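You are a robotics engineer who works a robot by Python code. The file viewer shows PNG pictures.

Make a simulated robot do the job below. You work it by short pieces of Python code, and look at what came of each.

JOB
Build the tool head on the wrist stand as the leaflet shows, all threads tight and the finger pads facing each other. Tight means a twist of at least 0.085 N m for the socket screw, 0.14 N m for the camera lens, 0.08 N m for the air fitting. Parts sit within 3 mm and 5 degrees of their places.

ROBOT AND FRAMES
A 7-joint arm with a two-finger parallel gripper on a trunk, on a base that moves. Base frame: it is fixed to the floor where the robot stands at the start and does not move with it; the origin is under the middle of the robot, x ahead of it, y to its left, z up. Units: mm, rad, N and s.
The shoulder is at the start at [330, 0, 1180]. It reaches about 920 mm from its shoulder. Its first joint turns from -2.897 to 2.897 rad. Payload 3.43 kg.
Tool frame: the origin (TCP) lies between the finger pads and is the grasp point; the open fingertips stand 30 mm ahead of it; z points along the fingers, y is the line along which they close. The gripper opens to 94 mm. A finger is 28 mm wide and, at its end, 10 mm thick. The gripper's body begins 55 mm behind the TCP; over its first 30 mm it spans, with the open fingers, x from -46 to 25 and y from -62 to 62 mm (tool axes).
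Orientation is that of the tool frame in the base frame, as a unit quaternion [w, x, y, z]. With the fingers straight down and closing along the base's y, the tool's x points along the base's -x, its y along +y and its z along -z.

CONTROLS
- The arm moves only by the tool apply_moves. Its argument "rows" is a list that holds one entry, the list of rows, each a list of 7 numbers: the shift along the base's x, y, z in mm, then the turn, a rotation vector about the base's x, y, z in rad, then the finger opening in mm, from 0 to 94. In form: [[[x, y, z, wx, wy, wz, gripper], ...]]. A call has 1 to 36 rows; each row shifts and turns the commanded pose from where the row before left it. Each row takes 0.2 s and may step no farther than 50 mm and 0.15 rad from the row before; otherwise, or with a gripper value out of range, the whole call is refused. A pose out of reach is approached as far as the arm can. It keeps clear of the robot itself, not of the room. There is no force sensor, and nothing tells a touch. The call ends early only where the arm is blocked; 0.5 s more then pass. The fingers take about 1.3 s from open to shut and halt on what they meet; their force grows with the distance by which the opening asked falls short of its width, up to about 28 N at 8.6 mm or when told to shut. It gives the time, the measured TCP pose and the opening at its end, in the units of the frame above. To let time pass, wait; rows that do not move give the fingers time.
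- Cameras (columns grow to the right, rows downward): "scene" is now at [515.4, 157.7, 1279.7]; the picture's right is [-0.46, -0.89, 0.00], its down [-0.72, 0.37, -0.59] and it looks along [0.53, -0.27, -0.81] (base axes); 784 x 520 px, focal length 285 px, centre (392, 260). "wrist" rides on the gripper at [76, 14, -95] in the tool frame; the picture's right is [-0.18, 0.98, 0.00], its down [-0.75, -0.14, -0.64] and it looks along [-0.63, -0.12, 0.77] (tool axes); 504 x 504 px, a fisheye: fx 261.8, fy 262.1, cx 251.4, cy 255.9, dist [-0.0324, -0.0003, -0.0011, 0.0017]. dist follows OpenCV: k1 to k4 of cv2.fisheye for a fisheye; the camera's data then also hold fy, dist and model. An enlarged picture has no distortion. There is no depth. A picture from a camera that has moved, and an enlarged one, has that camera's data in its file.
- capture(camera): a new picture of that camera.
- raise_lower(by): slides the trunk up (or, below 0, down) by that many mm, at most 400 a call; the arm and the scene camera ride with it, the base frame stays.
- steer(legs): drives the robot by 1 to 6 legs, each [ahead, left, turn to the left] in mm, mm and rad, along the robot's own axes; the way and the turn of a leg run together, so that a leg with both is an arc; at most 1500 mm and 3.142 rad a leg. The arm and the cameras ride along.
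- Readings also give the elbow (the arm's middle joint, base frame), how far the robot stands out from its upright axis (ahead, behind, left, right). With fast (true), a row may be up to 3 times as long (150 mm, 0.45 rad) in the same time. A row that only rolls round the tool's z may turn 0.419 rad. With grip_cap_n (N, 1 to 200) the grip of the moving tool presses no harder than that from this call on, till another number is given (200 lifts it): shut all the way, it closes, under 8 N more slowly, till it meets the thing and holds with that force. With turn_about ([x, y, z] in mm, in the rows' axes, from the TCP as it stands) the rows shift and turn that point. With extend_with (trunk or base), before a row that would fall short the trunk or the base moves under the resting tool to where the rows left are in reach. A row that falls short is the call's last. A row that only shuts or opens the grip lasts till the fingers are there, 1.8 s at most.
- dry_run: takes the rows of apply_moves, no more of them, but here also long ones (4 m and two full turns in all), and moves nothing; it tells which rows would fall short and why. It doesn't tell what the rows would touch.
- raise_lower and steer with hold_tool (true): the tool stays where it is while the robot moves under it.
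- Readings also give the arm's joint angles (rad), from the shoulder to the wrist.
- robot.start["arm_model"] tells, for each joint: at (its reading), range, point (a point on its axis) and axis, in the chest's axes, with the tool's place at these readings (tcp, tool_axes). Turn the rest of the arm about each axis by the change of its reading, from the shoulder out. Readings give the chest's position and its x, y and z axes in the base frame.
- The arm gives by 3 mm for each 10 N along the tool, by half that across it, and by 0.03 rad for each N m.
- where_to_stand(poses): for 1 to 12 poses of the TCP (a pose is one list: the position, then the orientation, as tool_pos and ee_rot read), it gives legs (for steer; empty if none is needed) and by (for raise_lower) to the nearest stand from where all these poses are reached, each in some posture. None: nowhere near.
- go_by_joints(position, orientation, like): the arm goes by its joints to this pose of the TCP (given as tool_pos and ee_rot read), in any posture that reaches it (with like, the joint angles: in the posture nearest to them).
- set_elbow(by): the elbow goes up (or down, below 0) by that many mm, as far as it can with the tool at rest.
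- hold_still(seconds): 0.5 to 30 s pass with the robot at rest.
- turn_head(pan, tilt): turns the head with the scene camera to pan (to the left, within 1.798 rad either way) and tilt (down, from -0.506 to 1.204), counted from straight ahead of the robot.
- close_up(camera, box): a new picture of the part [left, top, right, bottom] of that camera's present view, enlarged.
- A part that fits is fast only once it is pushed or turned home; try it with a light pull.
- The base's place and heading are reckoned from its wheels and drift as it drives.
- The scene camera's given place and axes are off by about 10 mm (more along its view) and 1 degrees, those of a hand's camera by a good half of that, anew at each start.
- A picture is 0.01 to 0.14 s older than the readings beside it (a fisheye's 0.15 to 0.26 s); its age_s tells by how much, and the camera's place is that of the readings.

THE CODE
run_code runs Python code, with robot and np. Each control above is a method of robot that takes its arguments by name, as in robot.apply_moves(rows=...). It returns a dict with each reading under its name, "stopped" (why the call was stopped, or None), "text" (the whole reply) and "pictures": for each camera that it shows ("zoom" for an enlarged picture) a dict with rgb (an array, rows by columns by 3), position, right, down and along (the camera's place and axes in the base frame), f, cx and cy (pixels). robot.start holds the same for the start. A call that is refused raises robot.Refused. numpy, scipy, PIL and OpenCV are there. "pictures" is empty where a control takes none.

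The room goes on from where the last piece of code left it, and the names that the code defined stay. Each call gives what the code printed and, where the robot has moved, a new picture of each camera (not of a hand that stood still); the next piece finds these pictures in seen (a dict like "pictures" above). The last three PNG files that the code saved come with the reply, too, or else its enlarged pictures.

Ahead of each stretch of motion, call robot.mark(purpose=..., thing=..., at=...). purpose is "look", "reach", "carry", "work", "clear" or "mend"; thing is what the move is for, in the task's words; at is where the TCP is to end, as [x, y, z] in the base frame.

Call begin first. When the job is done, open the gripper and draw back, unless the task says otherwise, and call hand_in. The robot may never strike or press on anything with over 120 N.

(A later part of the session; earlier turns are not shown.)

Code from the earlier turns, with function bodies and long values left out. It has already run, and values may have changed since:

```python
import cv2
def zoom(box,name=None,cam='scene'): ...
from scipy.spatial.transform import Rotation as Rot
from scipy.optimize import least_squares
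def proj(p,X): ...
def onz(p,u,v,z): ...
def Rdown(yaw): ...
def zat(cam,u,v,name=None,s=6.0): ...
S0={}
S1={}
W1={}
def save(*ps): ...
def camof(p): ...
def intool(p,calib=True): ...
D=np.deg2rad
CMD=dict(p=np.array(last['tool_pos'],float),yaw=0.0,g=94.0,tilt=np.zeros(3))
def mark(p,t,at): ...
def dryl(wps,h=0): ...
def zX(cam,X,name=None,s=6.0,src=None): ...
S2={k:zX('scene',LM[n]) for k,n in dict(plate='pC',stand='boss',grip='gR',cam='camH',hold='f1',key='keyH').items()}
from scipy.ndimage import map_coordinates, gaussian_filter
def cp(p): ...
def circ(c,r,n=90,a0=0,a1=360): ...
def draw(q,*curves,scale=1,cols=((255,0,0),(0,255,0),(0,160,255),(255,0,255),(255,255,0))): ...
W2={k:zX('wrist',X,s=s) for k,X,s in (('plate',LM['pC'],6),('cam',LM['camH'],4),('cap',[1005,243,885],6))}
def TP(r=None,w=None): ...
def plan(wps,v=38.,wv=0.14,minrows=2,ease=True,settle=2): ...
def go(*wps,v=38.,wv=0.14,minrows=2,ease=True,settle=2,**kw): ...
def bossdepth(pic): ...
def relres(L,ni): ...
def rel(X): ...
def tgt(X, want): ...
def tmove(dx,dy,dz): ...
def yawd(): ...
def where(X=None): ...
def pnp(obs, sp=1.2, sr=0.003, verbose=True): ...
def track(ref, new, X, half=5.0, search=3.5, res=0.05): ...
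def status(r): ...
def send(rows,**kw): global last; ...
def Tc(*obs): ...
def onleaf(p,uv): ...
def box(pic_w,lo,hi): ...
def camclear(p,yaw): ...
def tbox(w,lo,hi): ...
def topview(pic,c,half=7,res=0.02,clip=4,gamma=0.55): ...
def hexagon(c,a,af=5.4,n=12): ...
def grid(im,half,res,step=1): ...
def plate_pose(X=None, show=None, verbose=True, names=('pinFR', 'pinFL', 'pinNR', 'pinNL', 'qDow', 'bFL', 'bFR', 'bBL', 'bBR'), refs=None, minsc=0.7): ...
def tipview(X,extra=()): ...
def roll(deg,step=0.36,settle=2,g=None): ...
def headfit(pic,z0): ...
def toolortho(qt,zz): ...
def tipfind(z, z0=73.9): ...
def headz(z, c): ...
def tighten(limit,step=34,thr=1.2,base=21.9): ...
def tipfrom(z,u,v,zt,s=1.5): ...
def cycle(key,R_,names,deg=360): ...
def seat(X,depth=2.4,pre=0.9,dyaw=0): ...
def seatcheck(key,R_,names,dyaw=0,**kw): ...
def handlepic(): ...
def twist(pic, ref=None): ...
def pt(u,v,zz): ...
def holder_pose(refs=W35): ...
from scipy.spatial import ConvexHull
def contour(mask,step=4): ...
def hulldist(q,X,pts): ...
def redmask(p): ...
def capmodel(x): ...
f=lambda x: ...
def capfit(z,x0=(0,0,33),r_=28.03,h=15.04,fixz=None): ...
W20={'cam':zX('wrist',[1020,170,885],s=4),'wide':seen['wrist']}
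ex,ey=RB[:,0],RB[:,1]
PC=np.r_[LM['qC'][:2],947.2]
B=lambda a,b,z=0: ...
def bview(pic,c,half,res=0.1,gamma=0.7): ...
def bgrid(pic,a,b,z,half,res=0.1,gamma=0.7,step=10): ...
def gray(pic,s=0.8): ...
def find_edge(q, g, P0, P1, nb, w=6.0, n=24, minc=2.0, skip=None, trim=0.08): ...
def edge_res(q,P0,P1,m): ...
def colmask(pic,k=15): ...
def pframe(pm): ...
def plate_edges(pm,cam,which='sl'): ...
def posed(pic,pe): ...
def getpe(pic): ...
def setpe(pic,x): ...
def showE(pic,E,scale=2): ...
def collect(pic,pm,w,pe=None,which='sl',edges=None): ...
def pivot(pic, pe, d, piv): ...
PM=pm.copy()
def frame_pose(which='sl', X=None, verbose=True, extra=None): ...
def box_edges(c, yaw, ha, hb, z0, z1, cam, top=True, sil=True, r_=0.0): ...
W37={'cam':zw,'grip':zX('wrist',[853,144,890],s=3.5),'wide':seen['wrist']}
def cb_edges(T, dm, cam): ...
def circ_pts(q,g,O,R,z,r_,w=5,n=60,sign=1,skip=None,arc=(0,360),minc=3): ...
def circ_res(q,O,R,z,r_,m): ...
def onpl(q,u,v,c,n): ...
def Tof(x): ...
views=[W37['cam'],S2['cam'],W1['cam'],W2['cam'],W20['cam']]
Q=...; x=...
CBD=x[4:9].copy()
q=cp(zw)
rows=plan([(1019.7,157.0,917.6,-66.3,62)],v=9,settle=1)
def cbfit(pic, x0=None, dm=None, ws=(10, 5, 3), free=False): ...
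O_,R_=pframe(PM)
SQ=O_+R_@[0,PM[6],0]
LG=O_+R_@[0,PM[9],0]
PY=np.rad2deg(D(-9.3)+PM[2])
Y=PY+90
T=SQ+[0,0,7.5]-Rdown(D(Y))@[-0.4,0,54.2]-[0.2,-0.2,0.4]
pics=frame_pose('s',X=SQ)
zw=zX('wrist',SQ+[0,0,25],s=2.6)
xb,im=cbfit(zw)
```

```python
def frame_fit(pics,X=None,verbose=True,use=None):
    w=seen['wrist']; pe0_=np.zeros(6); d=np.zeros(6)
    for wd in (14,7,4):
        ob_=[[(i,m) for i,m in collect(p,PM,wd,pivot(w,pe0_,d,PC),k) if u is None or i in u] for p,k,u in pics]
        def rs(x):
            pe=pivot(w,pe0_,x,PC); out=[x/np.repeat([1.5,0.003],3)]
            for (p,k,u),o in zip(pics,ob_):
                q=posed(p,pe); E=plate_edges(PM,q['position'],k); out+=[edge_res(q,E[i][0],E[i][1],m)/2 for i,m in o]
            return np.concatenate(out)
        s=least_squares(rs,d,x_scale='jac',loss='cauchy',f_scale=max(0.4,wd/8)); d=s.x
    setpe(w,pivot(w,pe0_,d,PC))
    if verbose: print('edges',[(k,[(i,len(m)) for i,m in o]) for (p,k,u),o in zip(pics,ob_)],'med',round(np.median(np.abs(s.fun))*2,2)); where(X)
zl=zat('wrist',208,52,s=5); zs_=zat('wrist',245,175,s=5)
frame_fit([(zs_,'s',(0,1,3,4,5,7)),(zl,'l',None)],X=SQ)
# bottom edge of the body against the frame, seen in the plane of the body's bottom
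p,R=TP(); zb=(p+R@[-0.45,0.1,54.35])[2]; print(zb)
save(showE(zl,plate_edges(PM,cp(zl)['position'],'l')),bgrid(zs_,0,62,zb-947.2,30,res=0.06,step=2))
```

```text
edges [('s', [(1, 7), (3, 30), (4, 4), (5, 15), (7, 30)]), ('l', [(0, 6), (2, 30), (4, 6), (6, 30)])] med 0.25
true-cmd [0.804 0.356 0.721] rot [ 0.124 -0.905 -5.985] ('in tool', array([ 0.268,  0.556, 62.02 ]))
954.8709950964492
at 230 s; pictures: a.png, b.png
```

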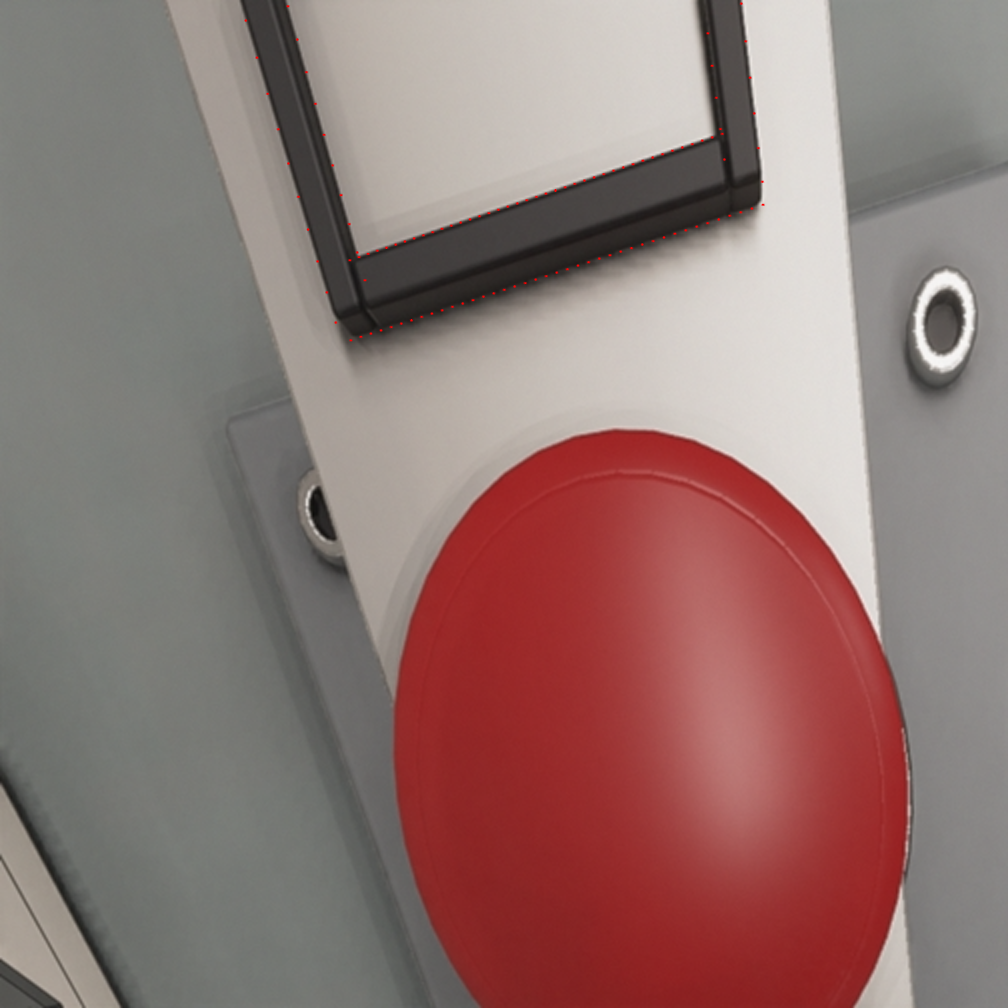

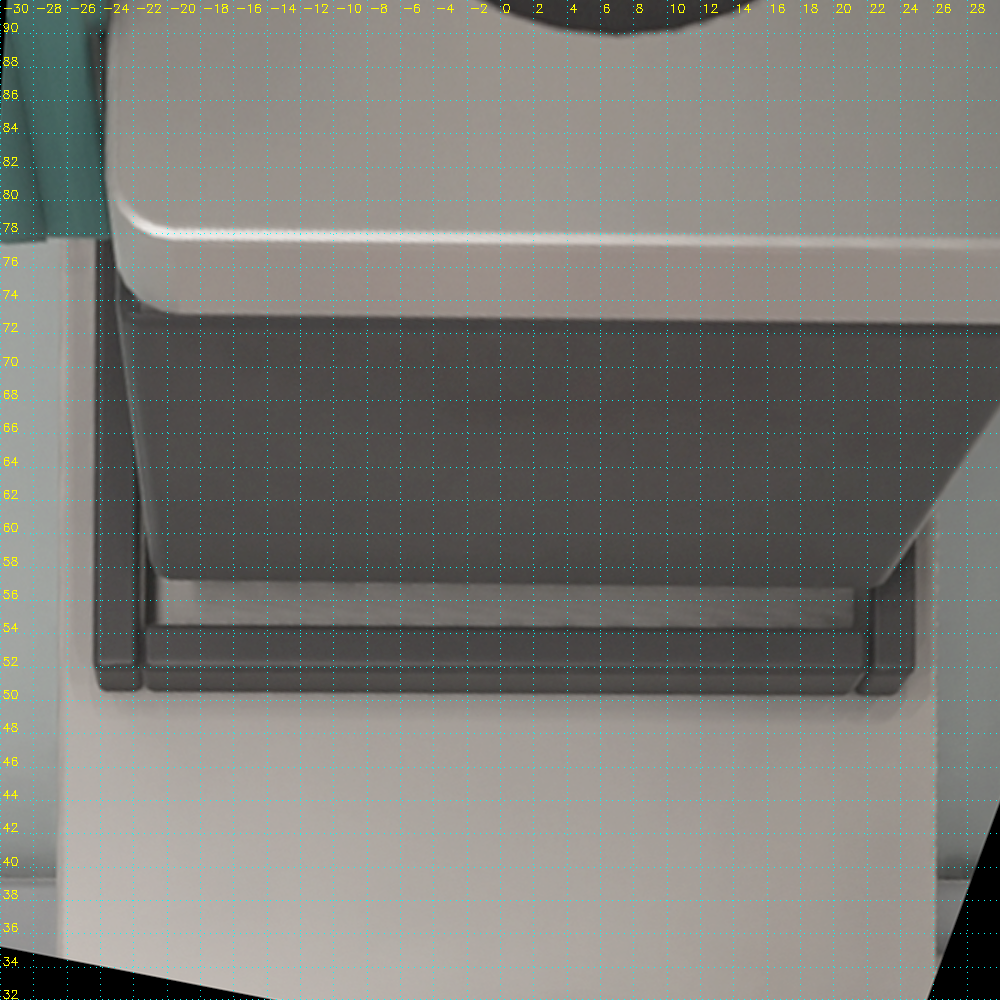

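```python
Y=80.85
go((*(CMD['p']+[-0.4,-0.6,-2.0]),Y,0),settle=4)
zl=zat('wrist',208,52,s=5); zs_=zat('wrist',245,175,s=5)
frame_fit([(zs_,'s',(0,1,3,4,5,7)),(zl,'l',None)],X=SQ)
p,R=TP(); zb=(p+R@[-0.45,0.1,54.35])[2]; print(zb)
save(bgrid(zs_,0,62,zb-947.2,30,res=0.06,step=2))
```

```text
t 231.2 cmd [ 900.68  -55.28 1006.5 ] yaw 80.85 | tool-cmd [-0.4  0.2  0.2] viacam [1.8 1.  0.5] rot [ 0.2  2.8 -3.2] [ 1.7 -1.2 -1.5] open 43.7 q [-1.189, 1.051, 1.876, 2.342, -0.993, -1.73, -2.597] stopped None
edges [('s', [(1, 7), (3, 29), (4, 4), (5, 14), (7, 30)]), ('l', [(0, 6), (2, 30), (4, 6), (6, 30)])] med 0.21
true-cmd [1.053 0.155 1.143] rot [ 0.864 -1.114 -4.623] ('in tool', array([-0.505,  0.544, 60.443]))
953.29383624565
at 231 s; pictures: scene, wrist, a.png
```

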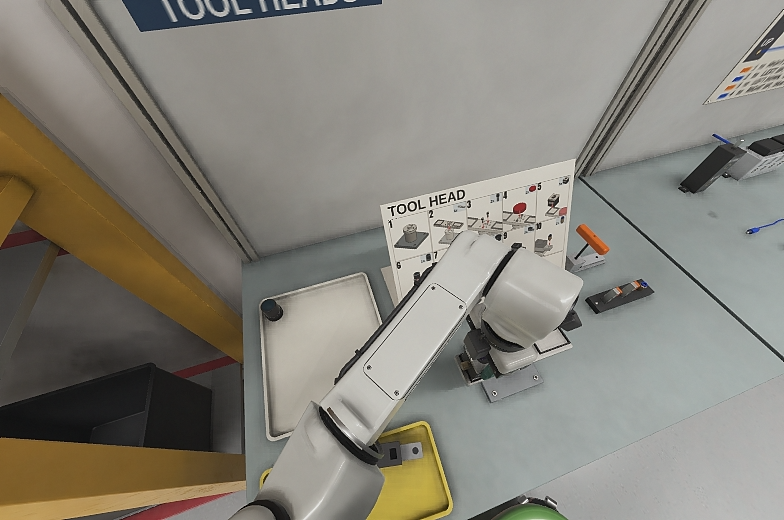

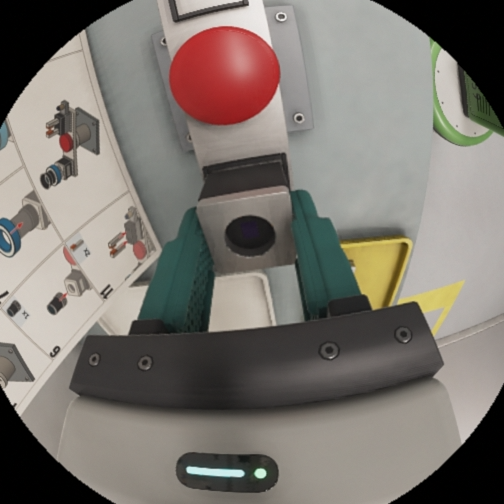

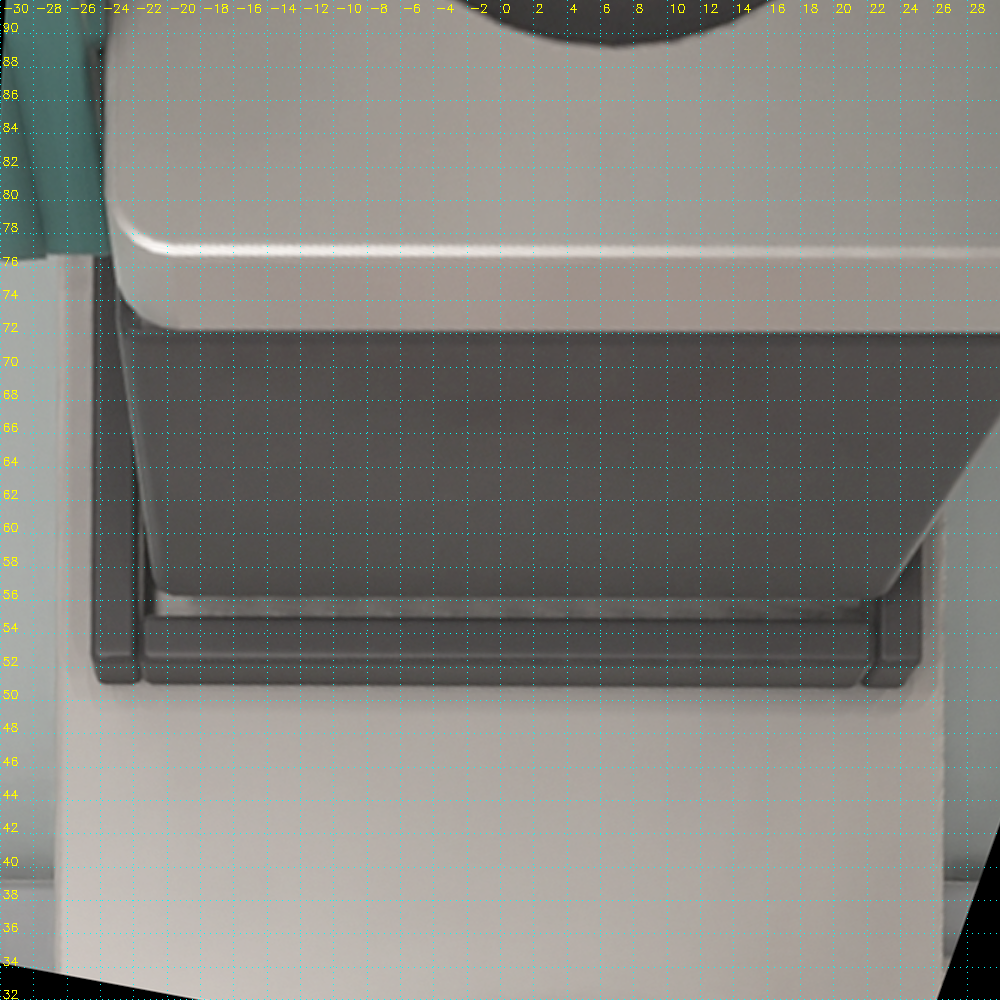

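```python
a=CMD['p']-0.45*ex+0.05*ey
mark('work','camera body',a-[0,0,6.5])
d=a-CMD['p']
send([[float(d[0]),float(d[1]),-0.6,0,0,0,0.],[0,0,-0.8,0,0,0,0.],[0,0,-1.5,0,0,0,0.],[0,0,-2,0,0,0,0.],[0,0,-2,0,0,0,0.],[0,0,-1.2,0,0,0,0.]]+[[0,0,0,0,0,0,0.]]*4)
zl=zat('wrist',208,45,s=5); zs_=zat('wrist',245,175,s=5)
frame_fit([(zs_,'s',(4,5,7)),(zl,'l',None)],X=SQ)
zw=zX('wrist',SQ+[0,0,25],s=2.6); xb,im=cbfit(zw)
save(im,zX('scene',SQ+[0,0,20],s=6))
```

```text
t 233.3 cmd [900.24 -55.16 998.4 ] yaw 80.85 | tool-cmd [-1.2  0.6  3.1] viacam [0.6 2.2 3.3] rot [ 0.   0.  -3.2] [-0.5 -2.7 -2.7] open 43.7 q [-1.197, 1.047, 1.894, 2.335, -0.977, -1.717, -2.588] stopped None
Traceback (most recent call last):
  File "code139", line 5, in <module>
    zl=zat('wrist',208,45,s=5); zs_=zat('wrist',245,175,s=5)
  File "code9", line 5, in zat
    return zoom([float(u-w),float(v-h),float(u+w),float(v+h)],name,cam)
  File "code2", line 3, in zoom
    r=robot.close_up(camera=cam,box=box)
Refused: -5.399999999999999 is not a number from 0 to 504
at 233 s; pictures: scene, wrist
```

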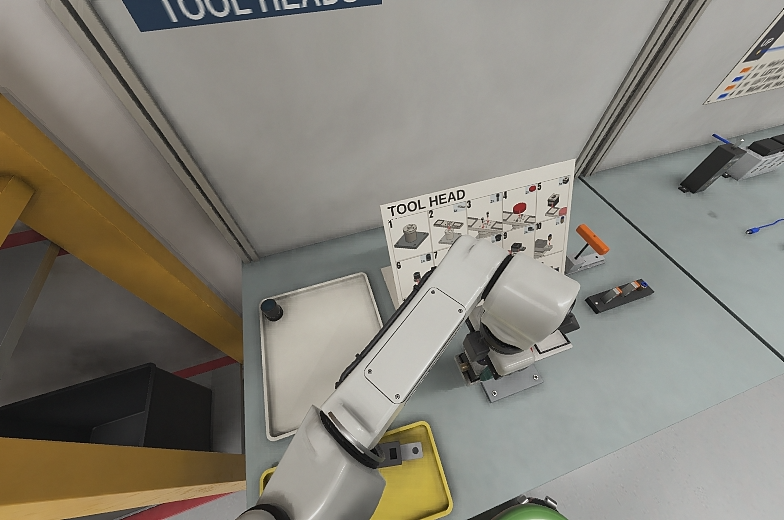

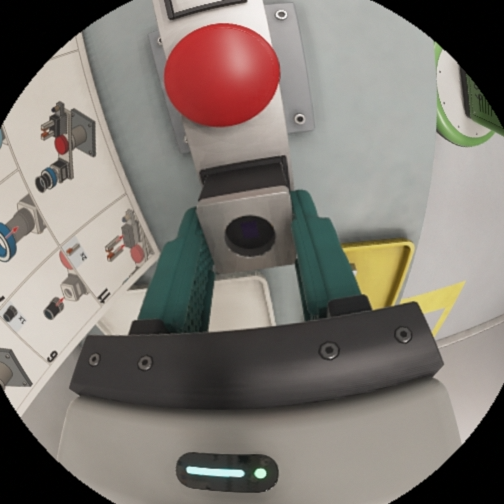

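```python
def zat(cam,u,v,name=None,s=6.0):
    W,H=(784,520) if cam=='scene' else (504,504); w,h=W/s/2,H/s/2
    u=min(max(u,w+1e-3),W-w-1e-3); v=min(max(v,h+1e-3),H-h-1e-3)
    return zoom([float(u-w),float(v-h),float(u+w),float(v+h)],name,cam)
zl=zat('wrist',208,45,s=5); zs_=zat('wrist',245,175,s=5)
frame_fit([(zs_,'s',(4,5,7)),(zl,'l',None)],X=SQ)
zw=zX('wrist',SQ+[0,0,25],s=2.6)
save((np.clip(zs_['rgb']/255,0,1)**0.6*255).astype(np.uint8),zX('scene',SQ+[0,0,20],s=6))
```

```text
edges [('s', [(4, 5), (5, 12), (7, 30)]), ('l', [(0, 5), (2, 30), (4, 5), (6, 30)])] med 0.21
true-cmd [0.917 0.733 2.469] rot [-0.885 -2.661 -5.033] ('in tool', array([ 0.006, -0.045, 53.67 ]))
at 233 s; pictures: a.png, b.png
```

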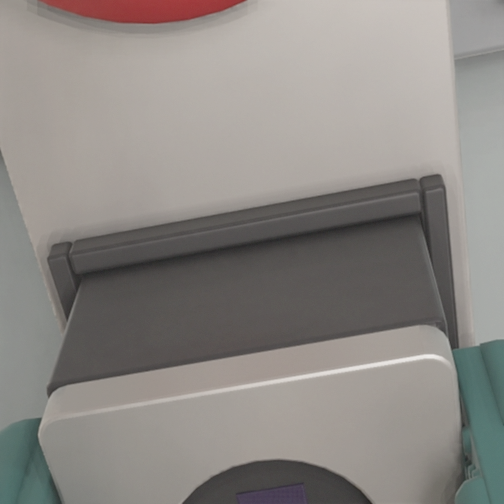

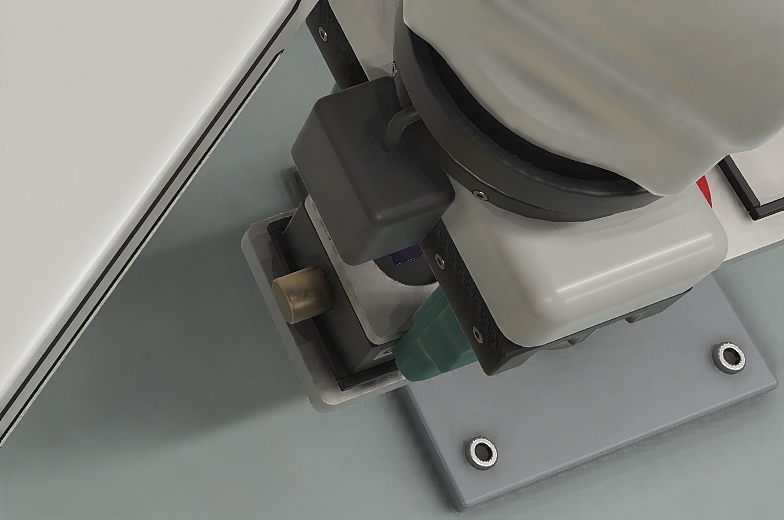

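```python
send([[0,0,-1.6,0,0,0,0.],[0,0,-1.6,0,0,0,0.]]+[[0,0,0,0,0,0,0.]]*2+[[0,0,3.0,0,0,0,0.],[0,0,3.6,0,0,0,0.]]+[[0,0,0,0,0,0,0.]]*4)
zl=zat('wrist',208,45,s=5); zs_=zat('wrist',245,175,s=5)
frame_fit([(zs_,'s',(4,5,7)),(zl,'l',None)],X=SQ)
save(S1['lens'],W1['lens'],zX('scene',[1228,265,890],s=6))
```

```text
t 235.4 cmd [ 900.24  -55.16 1001.8 ] yaw 80.85 | tool-cmd [-1.2  0.6 -0.3] viacam [ 0.6  2.1 -0. ] rot [ 0.   0.  -3.2] [-0.1 -2.2 -3.2] open 43.7 q [-1.199, 1.045, 1.894, 2.335, -0.977, -1.721, -2.587] stopped None
edges [('s', [(4, 5), (5, 12), (7, 30)]), ('l', [(0, 5), (2, 30), (4, 5), (6, 30)])] med 0.21
true-cmd [ 0.945  0.707 -0.93 ] rot [-0.507 -2.163 -5.445] ('in tool', array([ 0.   , -0.042, 53.671]))
at 235 s; pictures: scene, wrist, a.png, b.png, c.png
```

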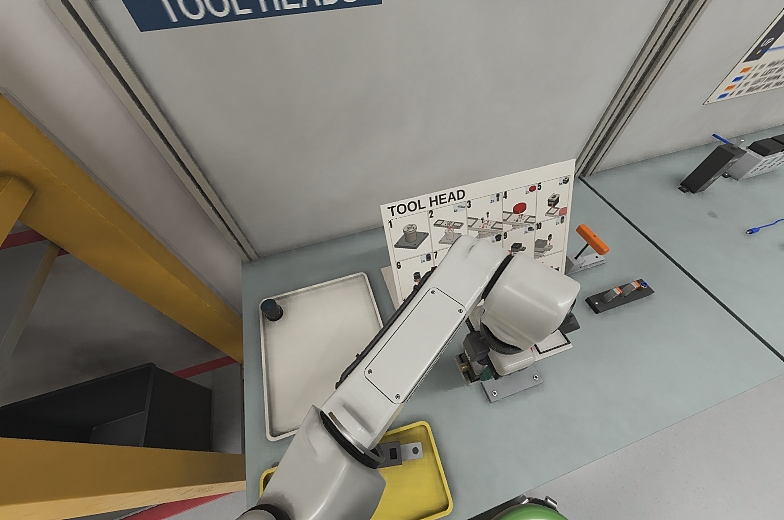

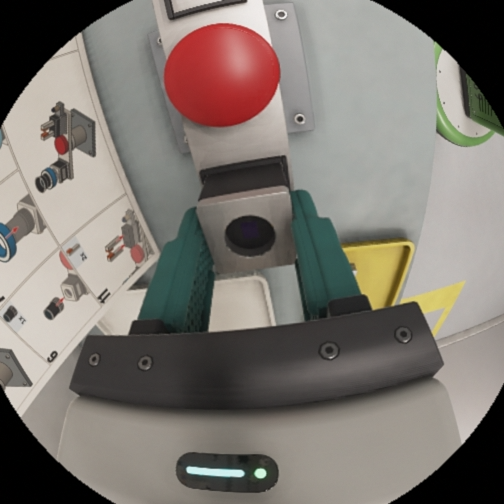

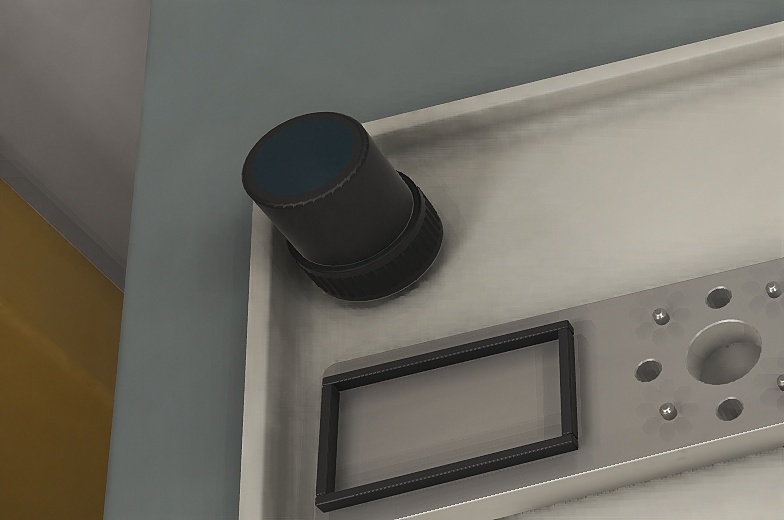

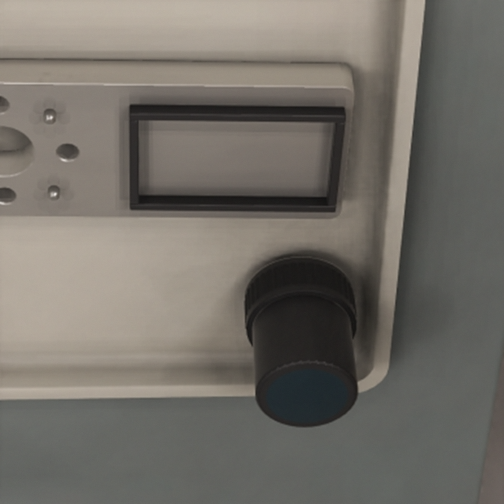

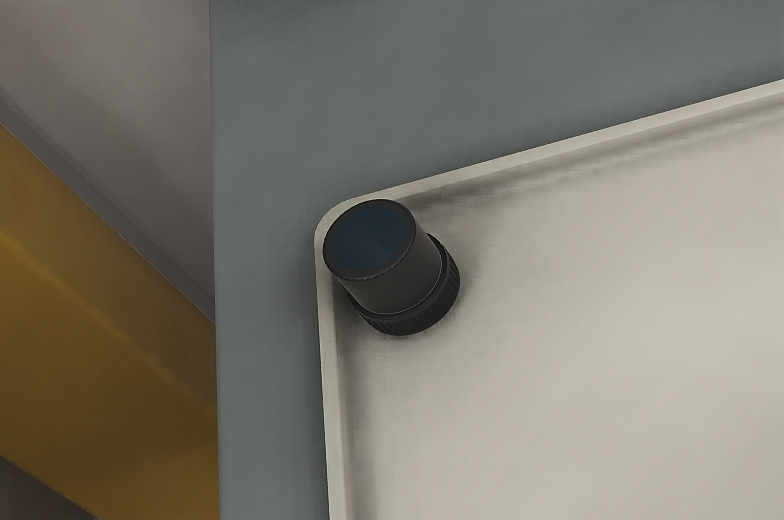

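```python
S6={'lens':zX('scene',[1228,265,890],s=6),'ring':zX('scene',[860,280,875],s=5)}
q=cp(seen['scene'])
for uv in [(245,265),(300,252),(360,237),(575,180)]: print(uv,onz(q,*uv,861.5))
def darkmask(p,th=None):
    a=gaussian_filter(p['rgb'].astype(float).mean(2),0.8); return a<th
def lensmodel(d):
    # d: barrel r, collar r, stub h, collar top, total h
    rb,rc,z0,z1,H=d
    return [np.vstack([circ([0,0,z1],rb,72),circ([0,0,H-0.8],rb,72),circ([0,0,H],rb-0.8,72)]),np.vstack([circ([0,0,z0],rc-0.5,72),circ([0,0,z0+0.5],rc,72),circ([0,0,z1-0.5],rc,72),circ([0,0,z1],rc-0.5,72)])]
LD=np.array([16,20,4,16,47.]); LP=np.array([1228,265,865.])
ims=[]
for p in [S1['lens'],W1['lens'],S6['lens'],S0['lens']]:
    im=draw(cp(p),*[m+LP for m in lensmodel(LD)]); u,v=proj(cp(p),LP+[0,0,25]); u=int(np.clip(u,130,im.shape[1]-130)); v=int(np.clip(v,130,im.shape[0]-130))
    ims.append(cv2.resize((np.clip(im[v-130:v+130,u-130:u+130]/255,0,1)**0.6*255).astype(np.uint8),(780,780),interpolation=cv2.INTER_CUBIC))
save(np.vstack([np.hstack(ims[:2]),np.hstack(ims[2:])]))
```

```text
(245, 265) [1411.221  304.462  861.5  ]
(300, 252) [1383.956  159.965  861.5  ]
(360, 237) [1355.125   -9.01   861.5  ]
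(575, 180) [1244.172 -741.205  861.5  ]
at 235 s; pictures: a.png
```

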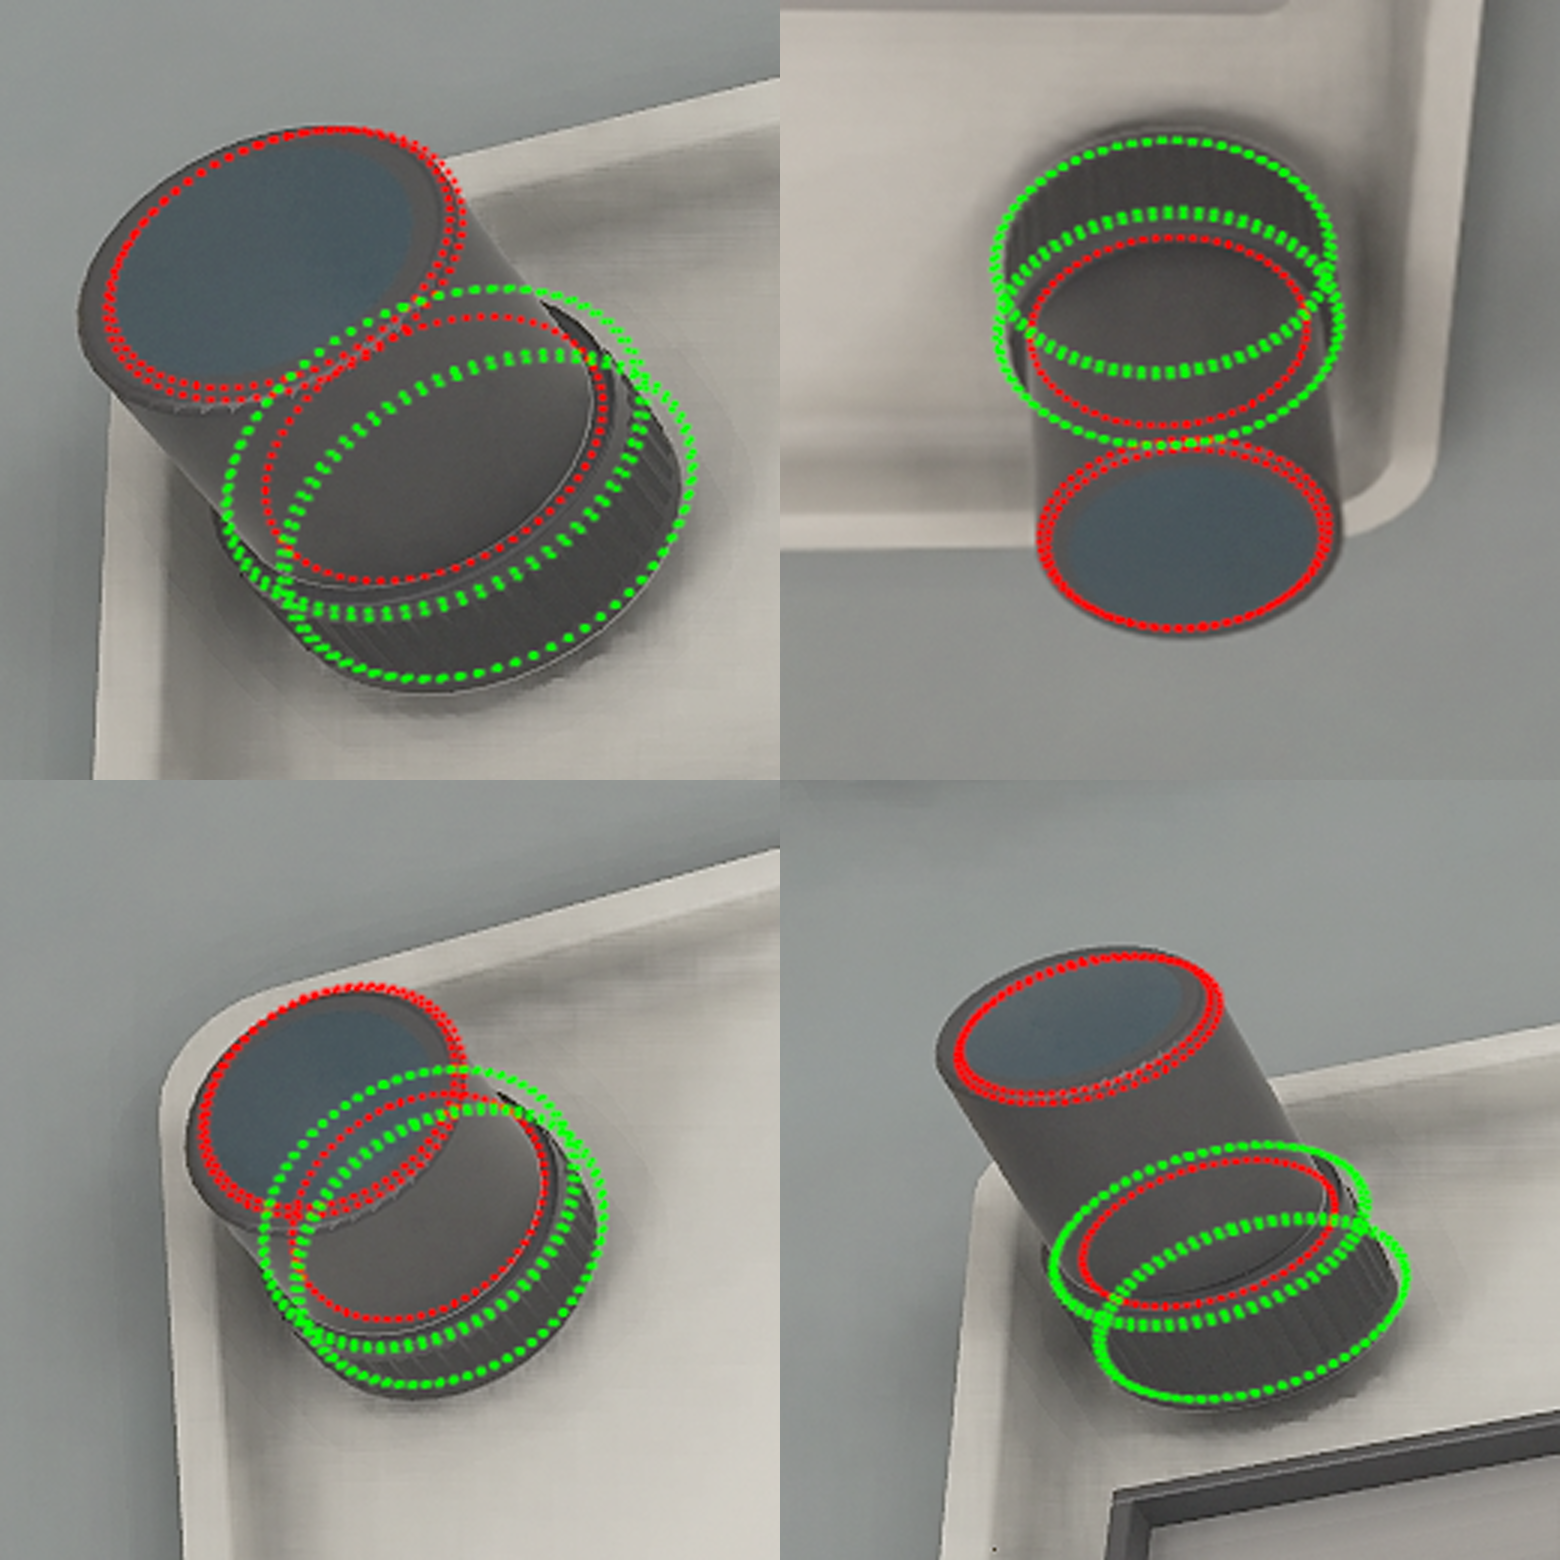

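```python
def sd_union(q,parts,pts):
    ds=[];ns=[]
    for P in parts:
        h=ConvexHull(proj(q,P)); d=pts@h.equations[:,:2].T+h.equations[:,2]; ds.append(d.max(1)); ns.append(h.equations[d.argmax(1),:2])
    ds=np.array(ds); k=ds.argmin(0); return ds.min(0),np.array(ns)[k,np.arange(len(pts))]
def sil_pts(q,g,parts,w,sign=1,skip=None,step=4,minc=2.5):
    pts=[]
    for P in parts:
        uv=proj(q,P); h=ConvexHull(uv); V=uv[np.r_[h.vertices,h.vertices[0]]]; L=np.r_[0,np.cumsum(np.linalg.norm(np.diff(V,axis=0),axis=1))]; t=np.arange(0,L[-1],step)
        pts.append(np.c_[np.interp(t,L,V[:,0]),np.interp(t,L,V[:,1])])
    pts=np.vstack(pts); d,nn=sd_union(q,parts,pts); k=d>-0.2; uv,nn=pts[k],nn[k]; n=len(uv); tt=np.c_[-nn[:,1],nn[:,0]]
    s=np.arange(-w,w+.01,0.25); H,W=g.shape; pr=0
    for k in (-1,0,1):
        U=uv[:,None,:]+s[None,:,None]*nn[:,None,:]+k*tt[:,None,:]; pr=pr+map_coordinates(g,[U[...,1].ravel(),U[...,0].ravel()],order=1,mode='nearest').reshape(n,-1)/3
    gr=gaussian_filter(np.gradient(pr,axis=1)*4,(0,2)); gr=np.abs(gr) if sign==0 else gr*sign
    i=gr[:,2:-2].argmax(1)+2; a,b,c=[gr[np.arange(n),i+k] for k in (-1,0,1)]; off=np.clip(0.5*(a-c)/np.minimum(a-2*b+c,-1e-9),-1,1)
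    m=uv+(s[i]+off*0.25)[:,None]*nn
    ok=(b>minc)&(i>2)&(i<len(s)-3)&(m[:,0]>4)&(m[:,0]<W-5)&(m[:,1]>4)&(m[:,1]<H-5)
    if skip is not None: ok&=~skip[np.clip(m[:,1],0,H-1).astype(int),np.clip(m[:,0],0,W-1).astype(int)]
    return m[ok]
def greenmask(pic,k=9):
    a=gaussian_filter(pic['rgb'].astype(float),(1,1,0)); s=a.sum(2)+40
    m=((a[...,1]-a[...,0])/s>0.075)&(a[...,1]>=a[...,2])
    return cv2.dilate(m.astype(np.uint8),np.ones((k,k),np.uint8))>0
def multifit(views,model,x0,sig0,ws=(3,1.5,0.7),sp=0.8,sign=1,gfun=gray,skipf=greenmask):
    # model(x) -> list of convex parts in the base frame; each view may shift a little
    n=len(x0); x=np.r_[x0,np.zeros(3*len(views))]; Q=[cp(p) for p in views]; G=[gfun(p) for p in views]; SK=[skipf(p) if skipf and camof(p)=='wrist' else None for p in views]
    def qq(j,x): q=Q[j].copy(); q['position']=q['position']+x[n+3*j:n+3+3*j]; return q
    for w in ws:
        M=model(x[:n]); ppm=[Q[j]['f']/((M[0].mean(0)-Q[j]['position'])@Q[j]['along']) for j in range(len(views))]
        ob=[sil_pts(qq(j,x),G[j],M,max(2.5,w*ppm[j]),sign,SK[j]) for j in range(len(views))]
        def rs(x):
            M=model(x[:n]); return np.concatenate([sd_union(qq(j,x),M,ob[j])[0] for j in range(len(views))]+[(x[:n]-x0)/sig0,x[n:]/sp*2])
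        s=least_squares(rs,x,x_scale='jac',loss='cauchy',f_scale=max(0.5,w),max_nfev=15); x=s.x
    print(x[:n],'med',round(np.median(np.abs(s.fun)),2),[len(o) for o in ob]); print(x[n:].reshape(-1,3).round(1).tolist())
    ims=[]; M=model(x[:n])
    for j,p in enumerate(views):
        q=qq(j,x); uv=proj(q,np.vstack(M)); c=(uv.min(0)+uv.max(0))/2; hf=(uv.max(0)-uv.min(0)).max()/2*1.25; sc=300/hf
        A=np.array([[sc,0,300-sc*c[0]],[0,sc,300-sc*c[1]]]); im=cv2.warpAffine((np.clip(p['rgb']/255,0,1)**0.65*255).astype(np.uint8),A,(600,600),flags=cv2.INTER_CUBIC)
        for u,v in uv@A[:,:2].T+A[:,2]: cv2.circle(im,(int(u*16),int(v*16)),12,(255,0,0),-1,cv2.LINE_AA,4)
        ims.append(im)
    while len(ims)%3: ims.append(ims[0]*0)
    return x[:n],np.vstack([np.hstack(ims[i:i+3]) for i in range(0,len(ims),3)]),x[n:].reshape(-1,3)
lm=lambda x:[m+[x[0],x[1],864.7] for m in lensmodel(x[2:])]
x,im,_=multifit([S1['lens'],W1['lens'],S6['lens'],S0['lens']],lm,np.r_[1228,266,17,19.5,3.5,16,47.5],np.r_[5,5,2,2,3,3,3]); save(im); LX=x
```

```text
[1226.115  265.917   16.851   19.113    3.5     19.474   49.281] med 0.17 [149, 120, 101, 110]
[[-0.0, -0.1, -0.1], [-0.7, 0.2, 0.1], [0.5, -0.1, 0.1], [0.0, -0.0, -0.1]]
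at 235 s; pictures: a.png
```

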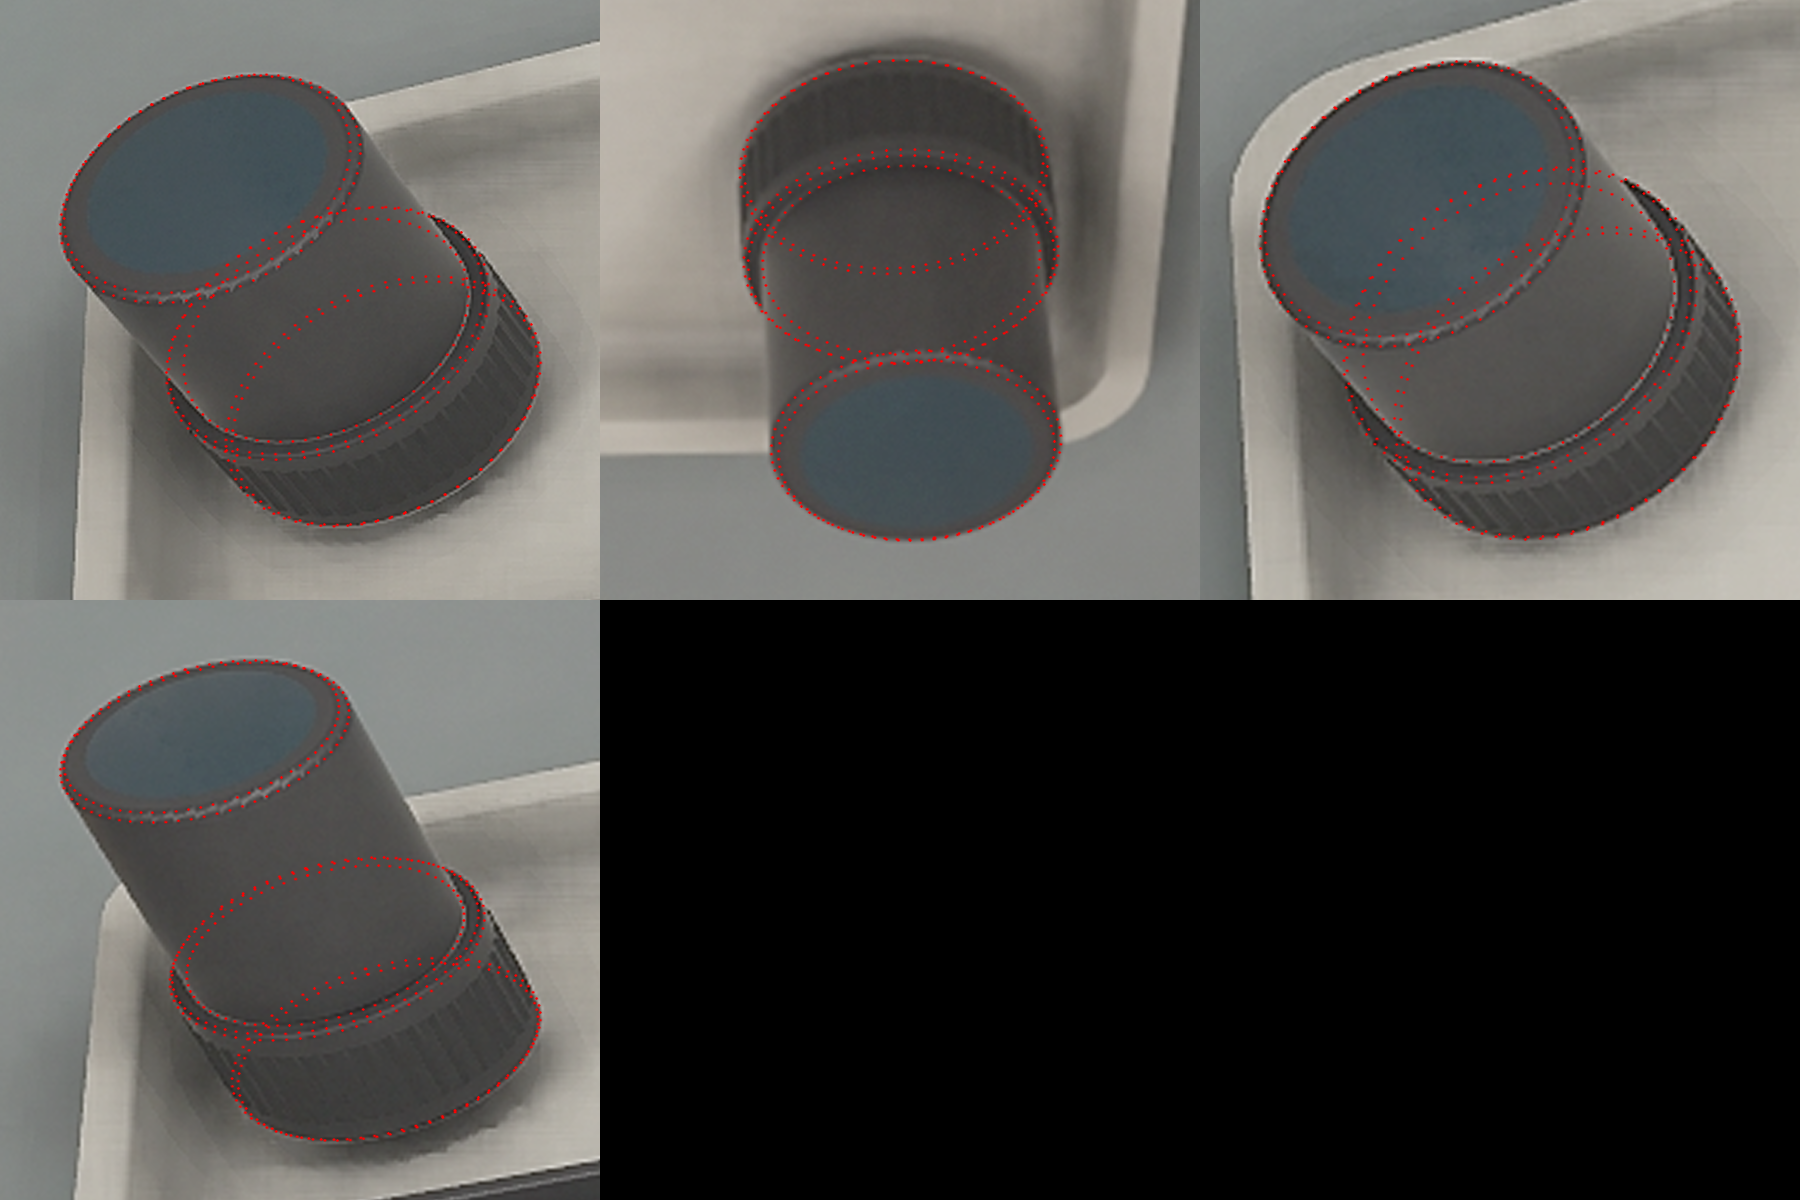

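```python
print(dryl([(901,-54,1035,80.85),(1226,266,960,80.85),(1226,266,922,80.85)]))
mark('clear','camera body',[901,-54,1030])
send([[0,0,-1.5,0,0,0,54.],[0,0,0,0,0,0,54.],[0,0,0,0,0,0,54.]])
mark('reach','camera lens',[1226,266,922])
go((901,-53,1024,80.85,54),(925,-15,1040,80.85,54),(1050,140,1025,80.85,52),(1205,253,980,80.85,52),(1225.3,265.2,952,80.85,52),settle=4)
zw=zX('wrist',[1226,266,893],s=3.2)
save(draw(cp(zw),*lm(LX),scale=2),zX('scene',SQ+[0,0,20],s=6))
```

```text
(3, 'every row is in reach')
t 236.1 cmd [ 900.24  -55.16 1000.3 ] yaw 80.85 | tool-cmd [ 0.7 -0.6  0.1] viacam [ 1. -1. -1.] rot [-2.8  0.2 -3.2] [ 0.1 -2.6 -4.1] open 53.6 q [-1.194, 1.042, 1.892, 2.334, -0.976, -1.721, -2.588] stopped None
t 240.2 cmd [1225.3  265.2  952. ] yaw 80.85 | tool-cmd [-1.2 -1.7 -0.1] viacam [ 0.7 -1.   0.7] rot [-1.3  1.5 -3.2] [-1.1  0.  -2.2] open 51.8 q [-0.88, 1.21, 1.491, 0.653, -1.286, -1.333, -1.201] stopped None
at 240 s; pictures: scene, wrist, a.png, b.png
```

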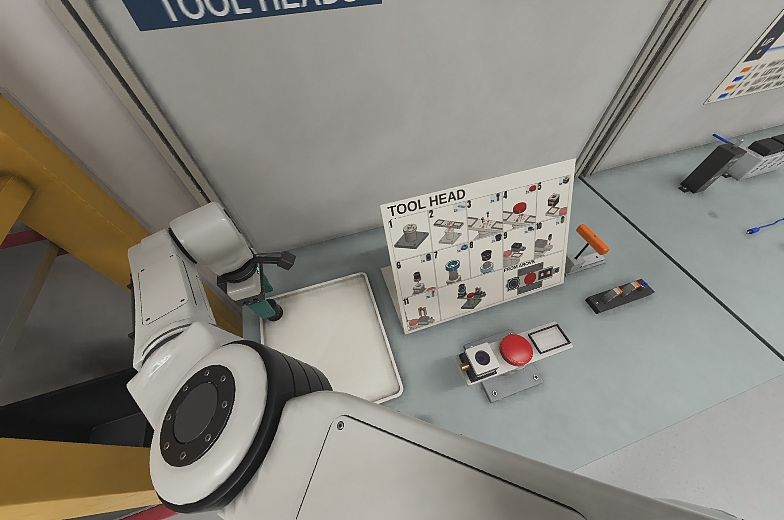

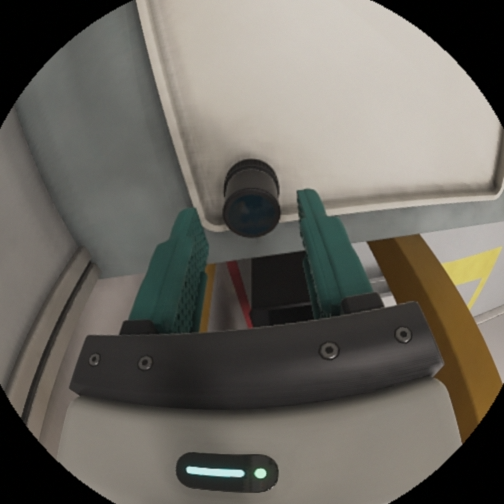

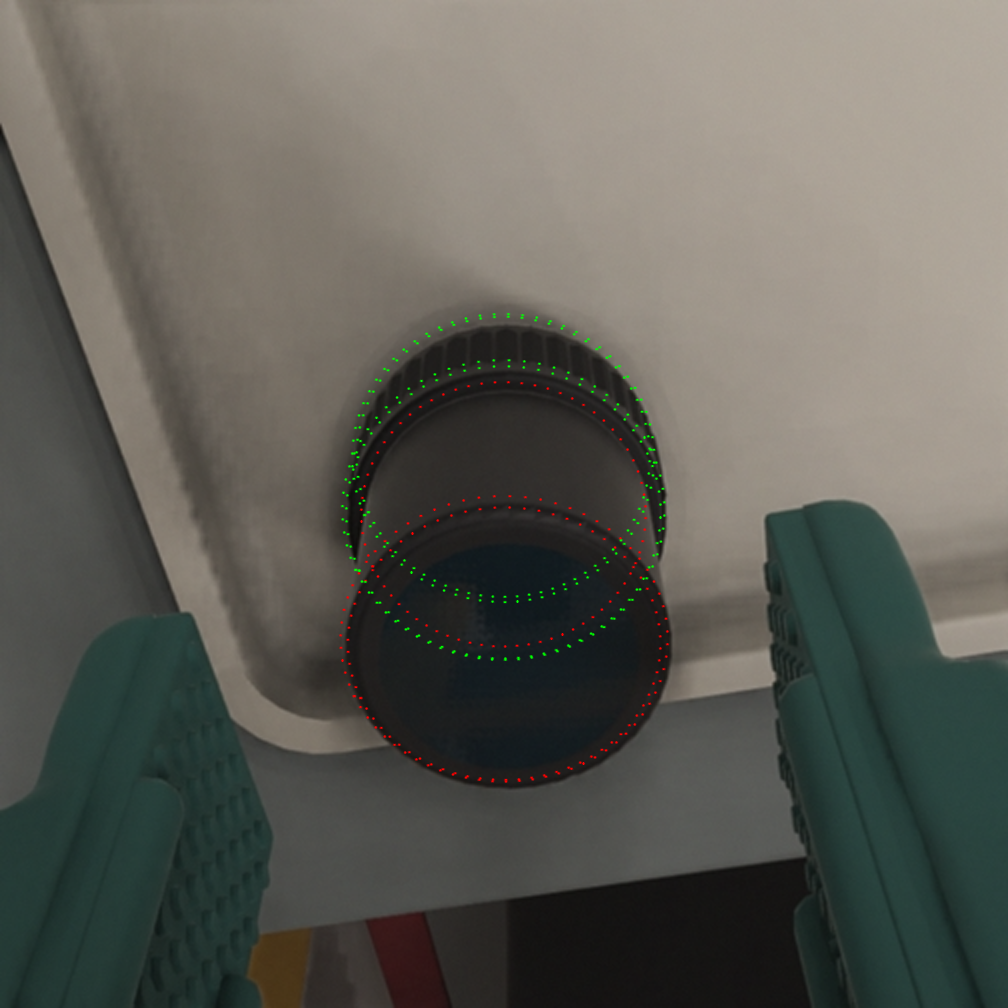

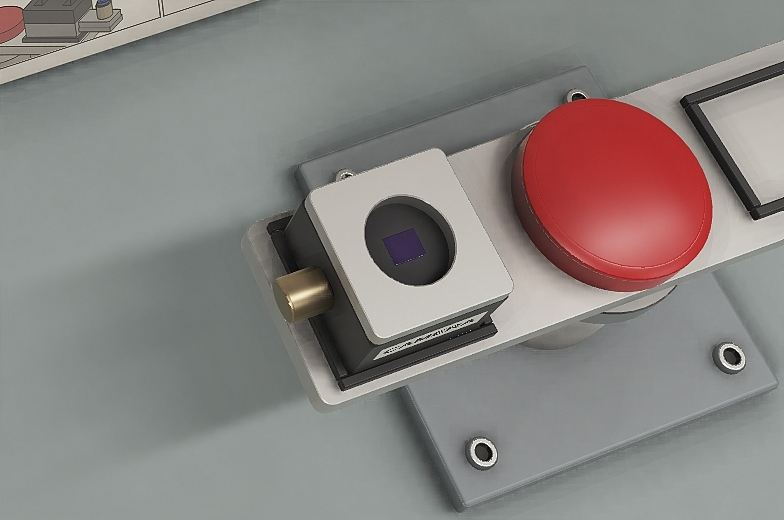

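```python
W38={'lens':zw}; S7={'cam':zX('scene',SQ+[0,0,20],s=6)}
x,im,sh=multifit([zw,S1['lens'],W1['lens'],S6['lens'],S0['lens']],lm,LX,np.r_[5,5,2,2,3,3,3]); save(im); LX=x
print(rel(np.r_[x[:2],864.7]-sh[0]))
```

```text
[1226.199  265.949   16.885   19.118    3.425   19.392   49.149] med 0.17 [161, 147, 120, 101, 110]
[[-0.0, -1.7, 0.9], [-0.0, -0.0, -0.1], [-0.7, 0.2, 0.1], [0.6, -0.0, 0.1], [0.0, -0.0, -0.2]]
[-3.521  0.314 88.899]
at 240 s; pictures: a.png
```

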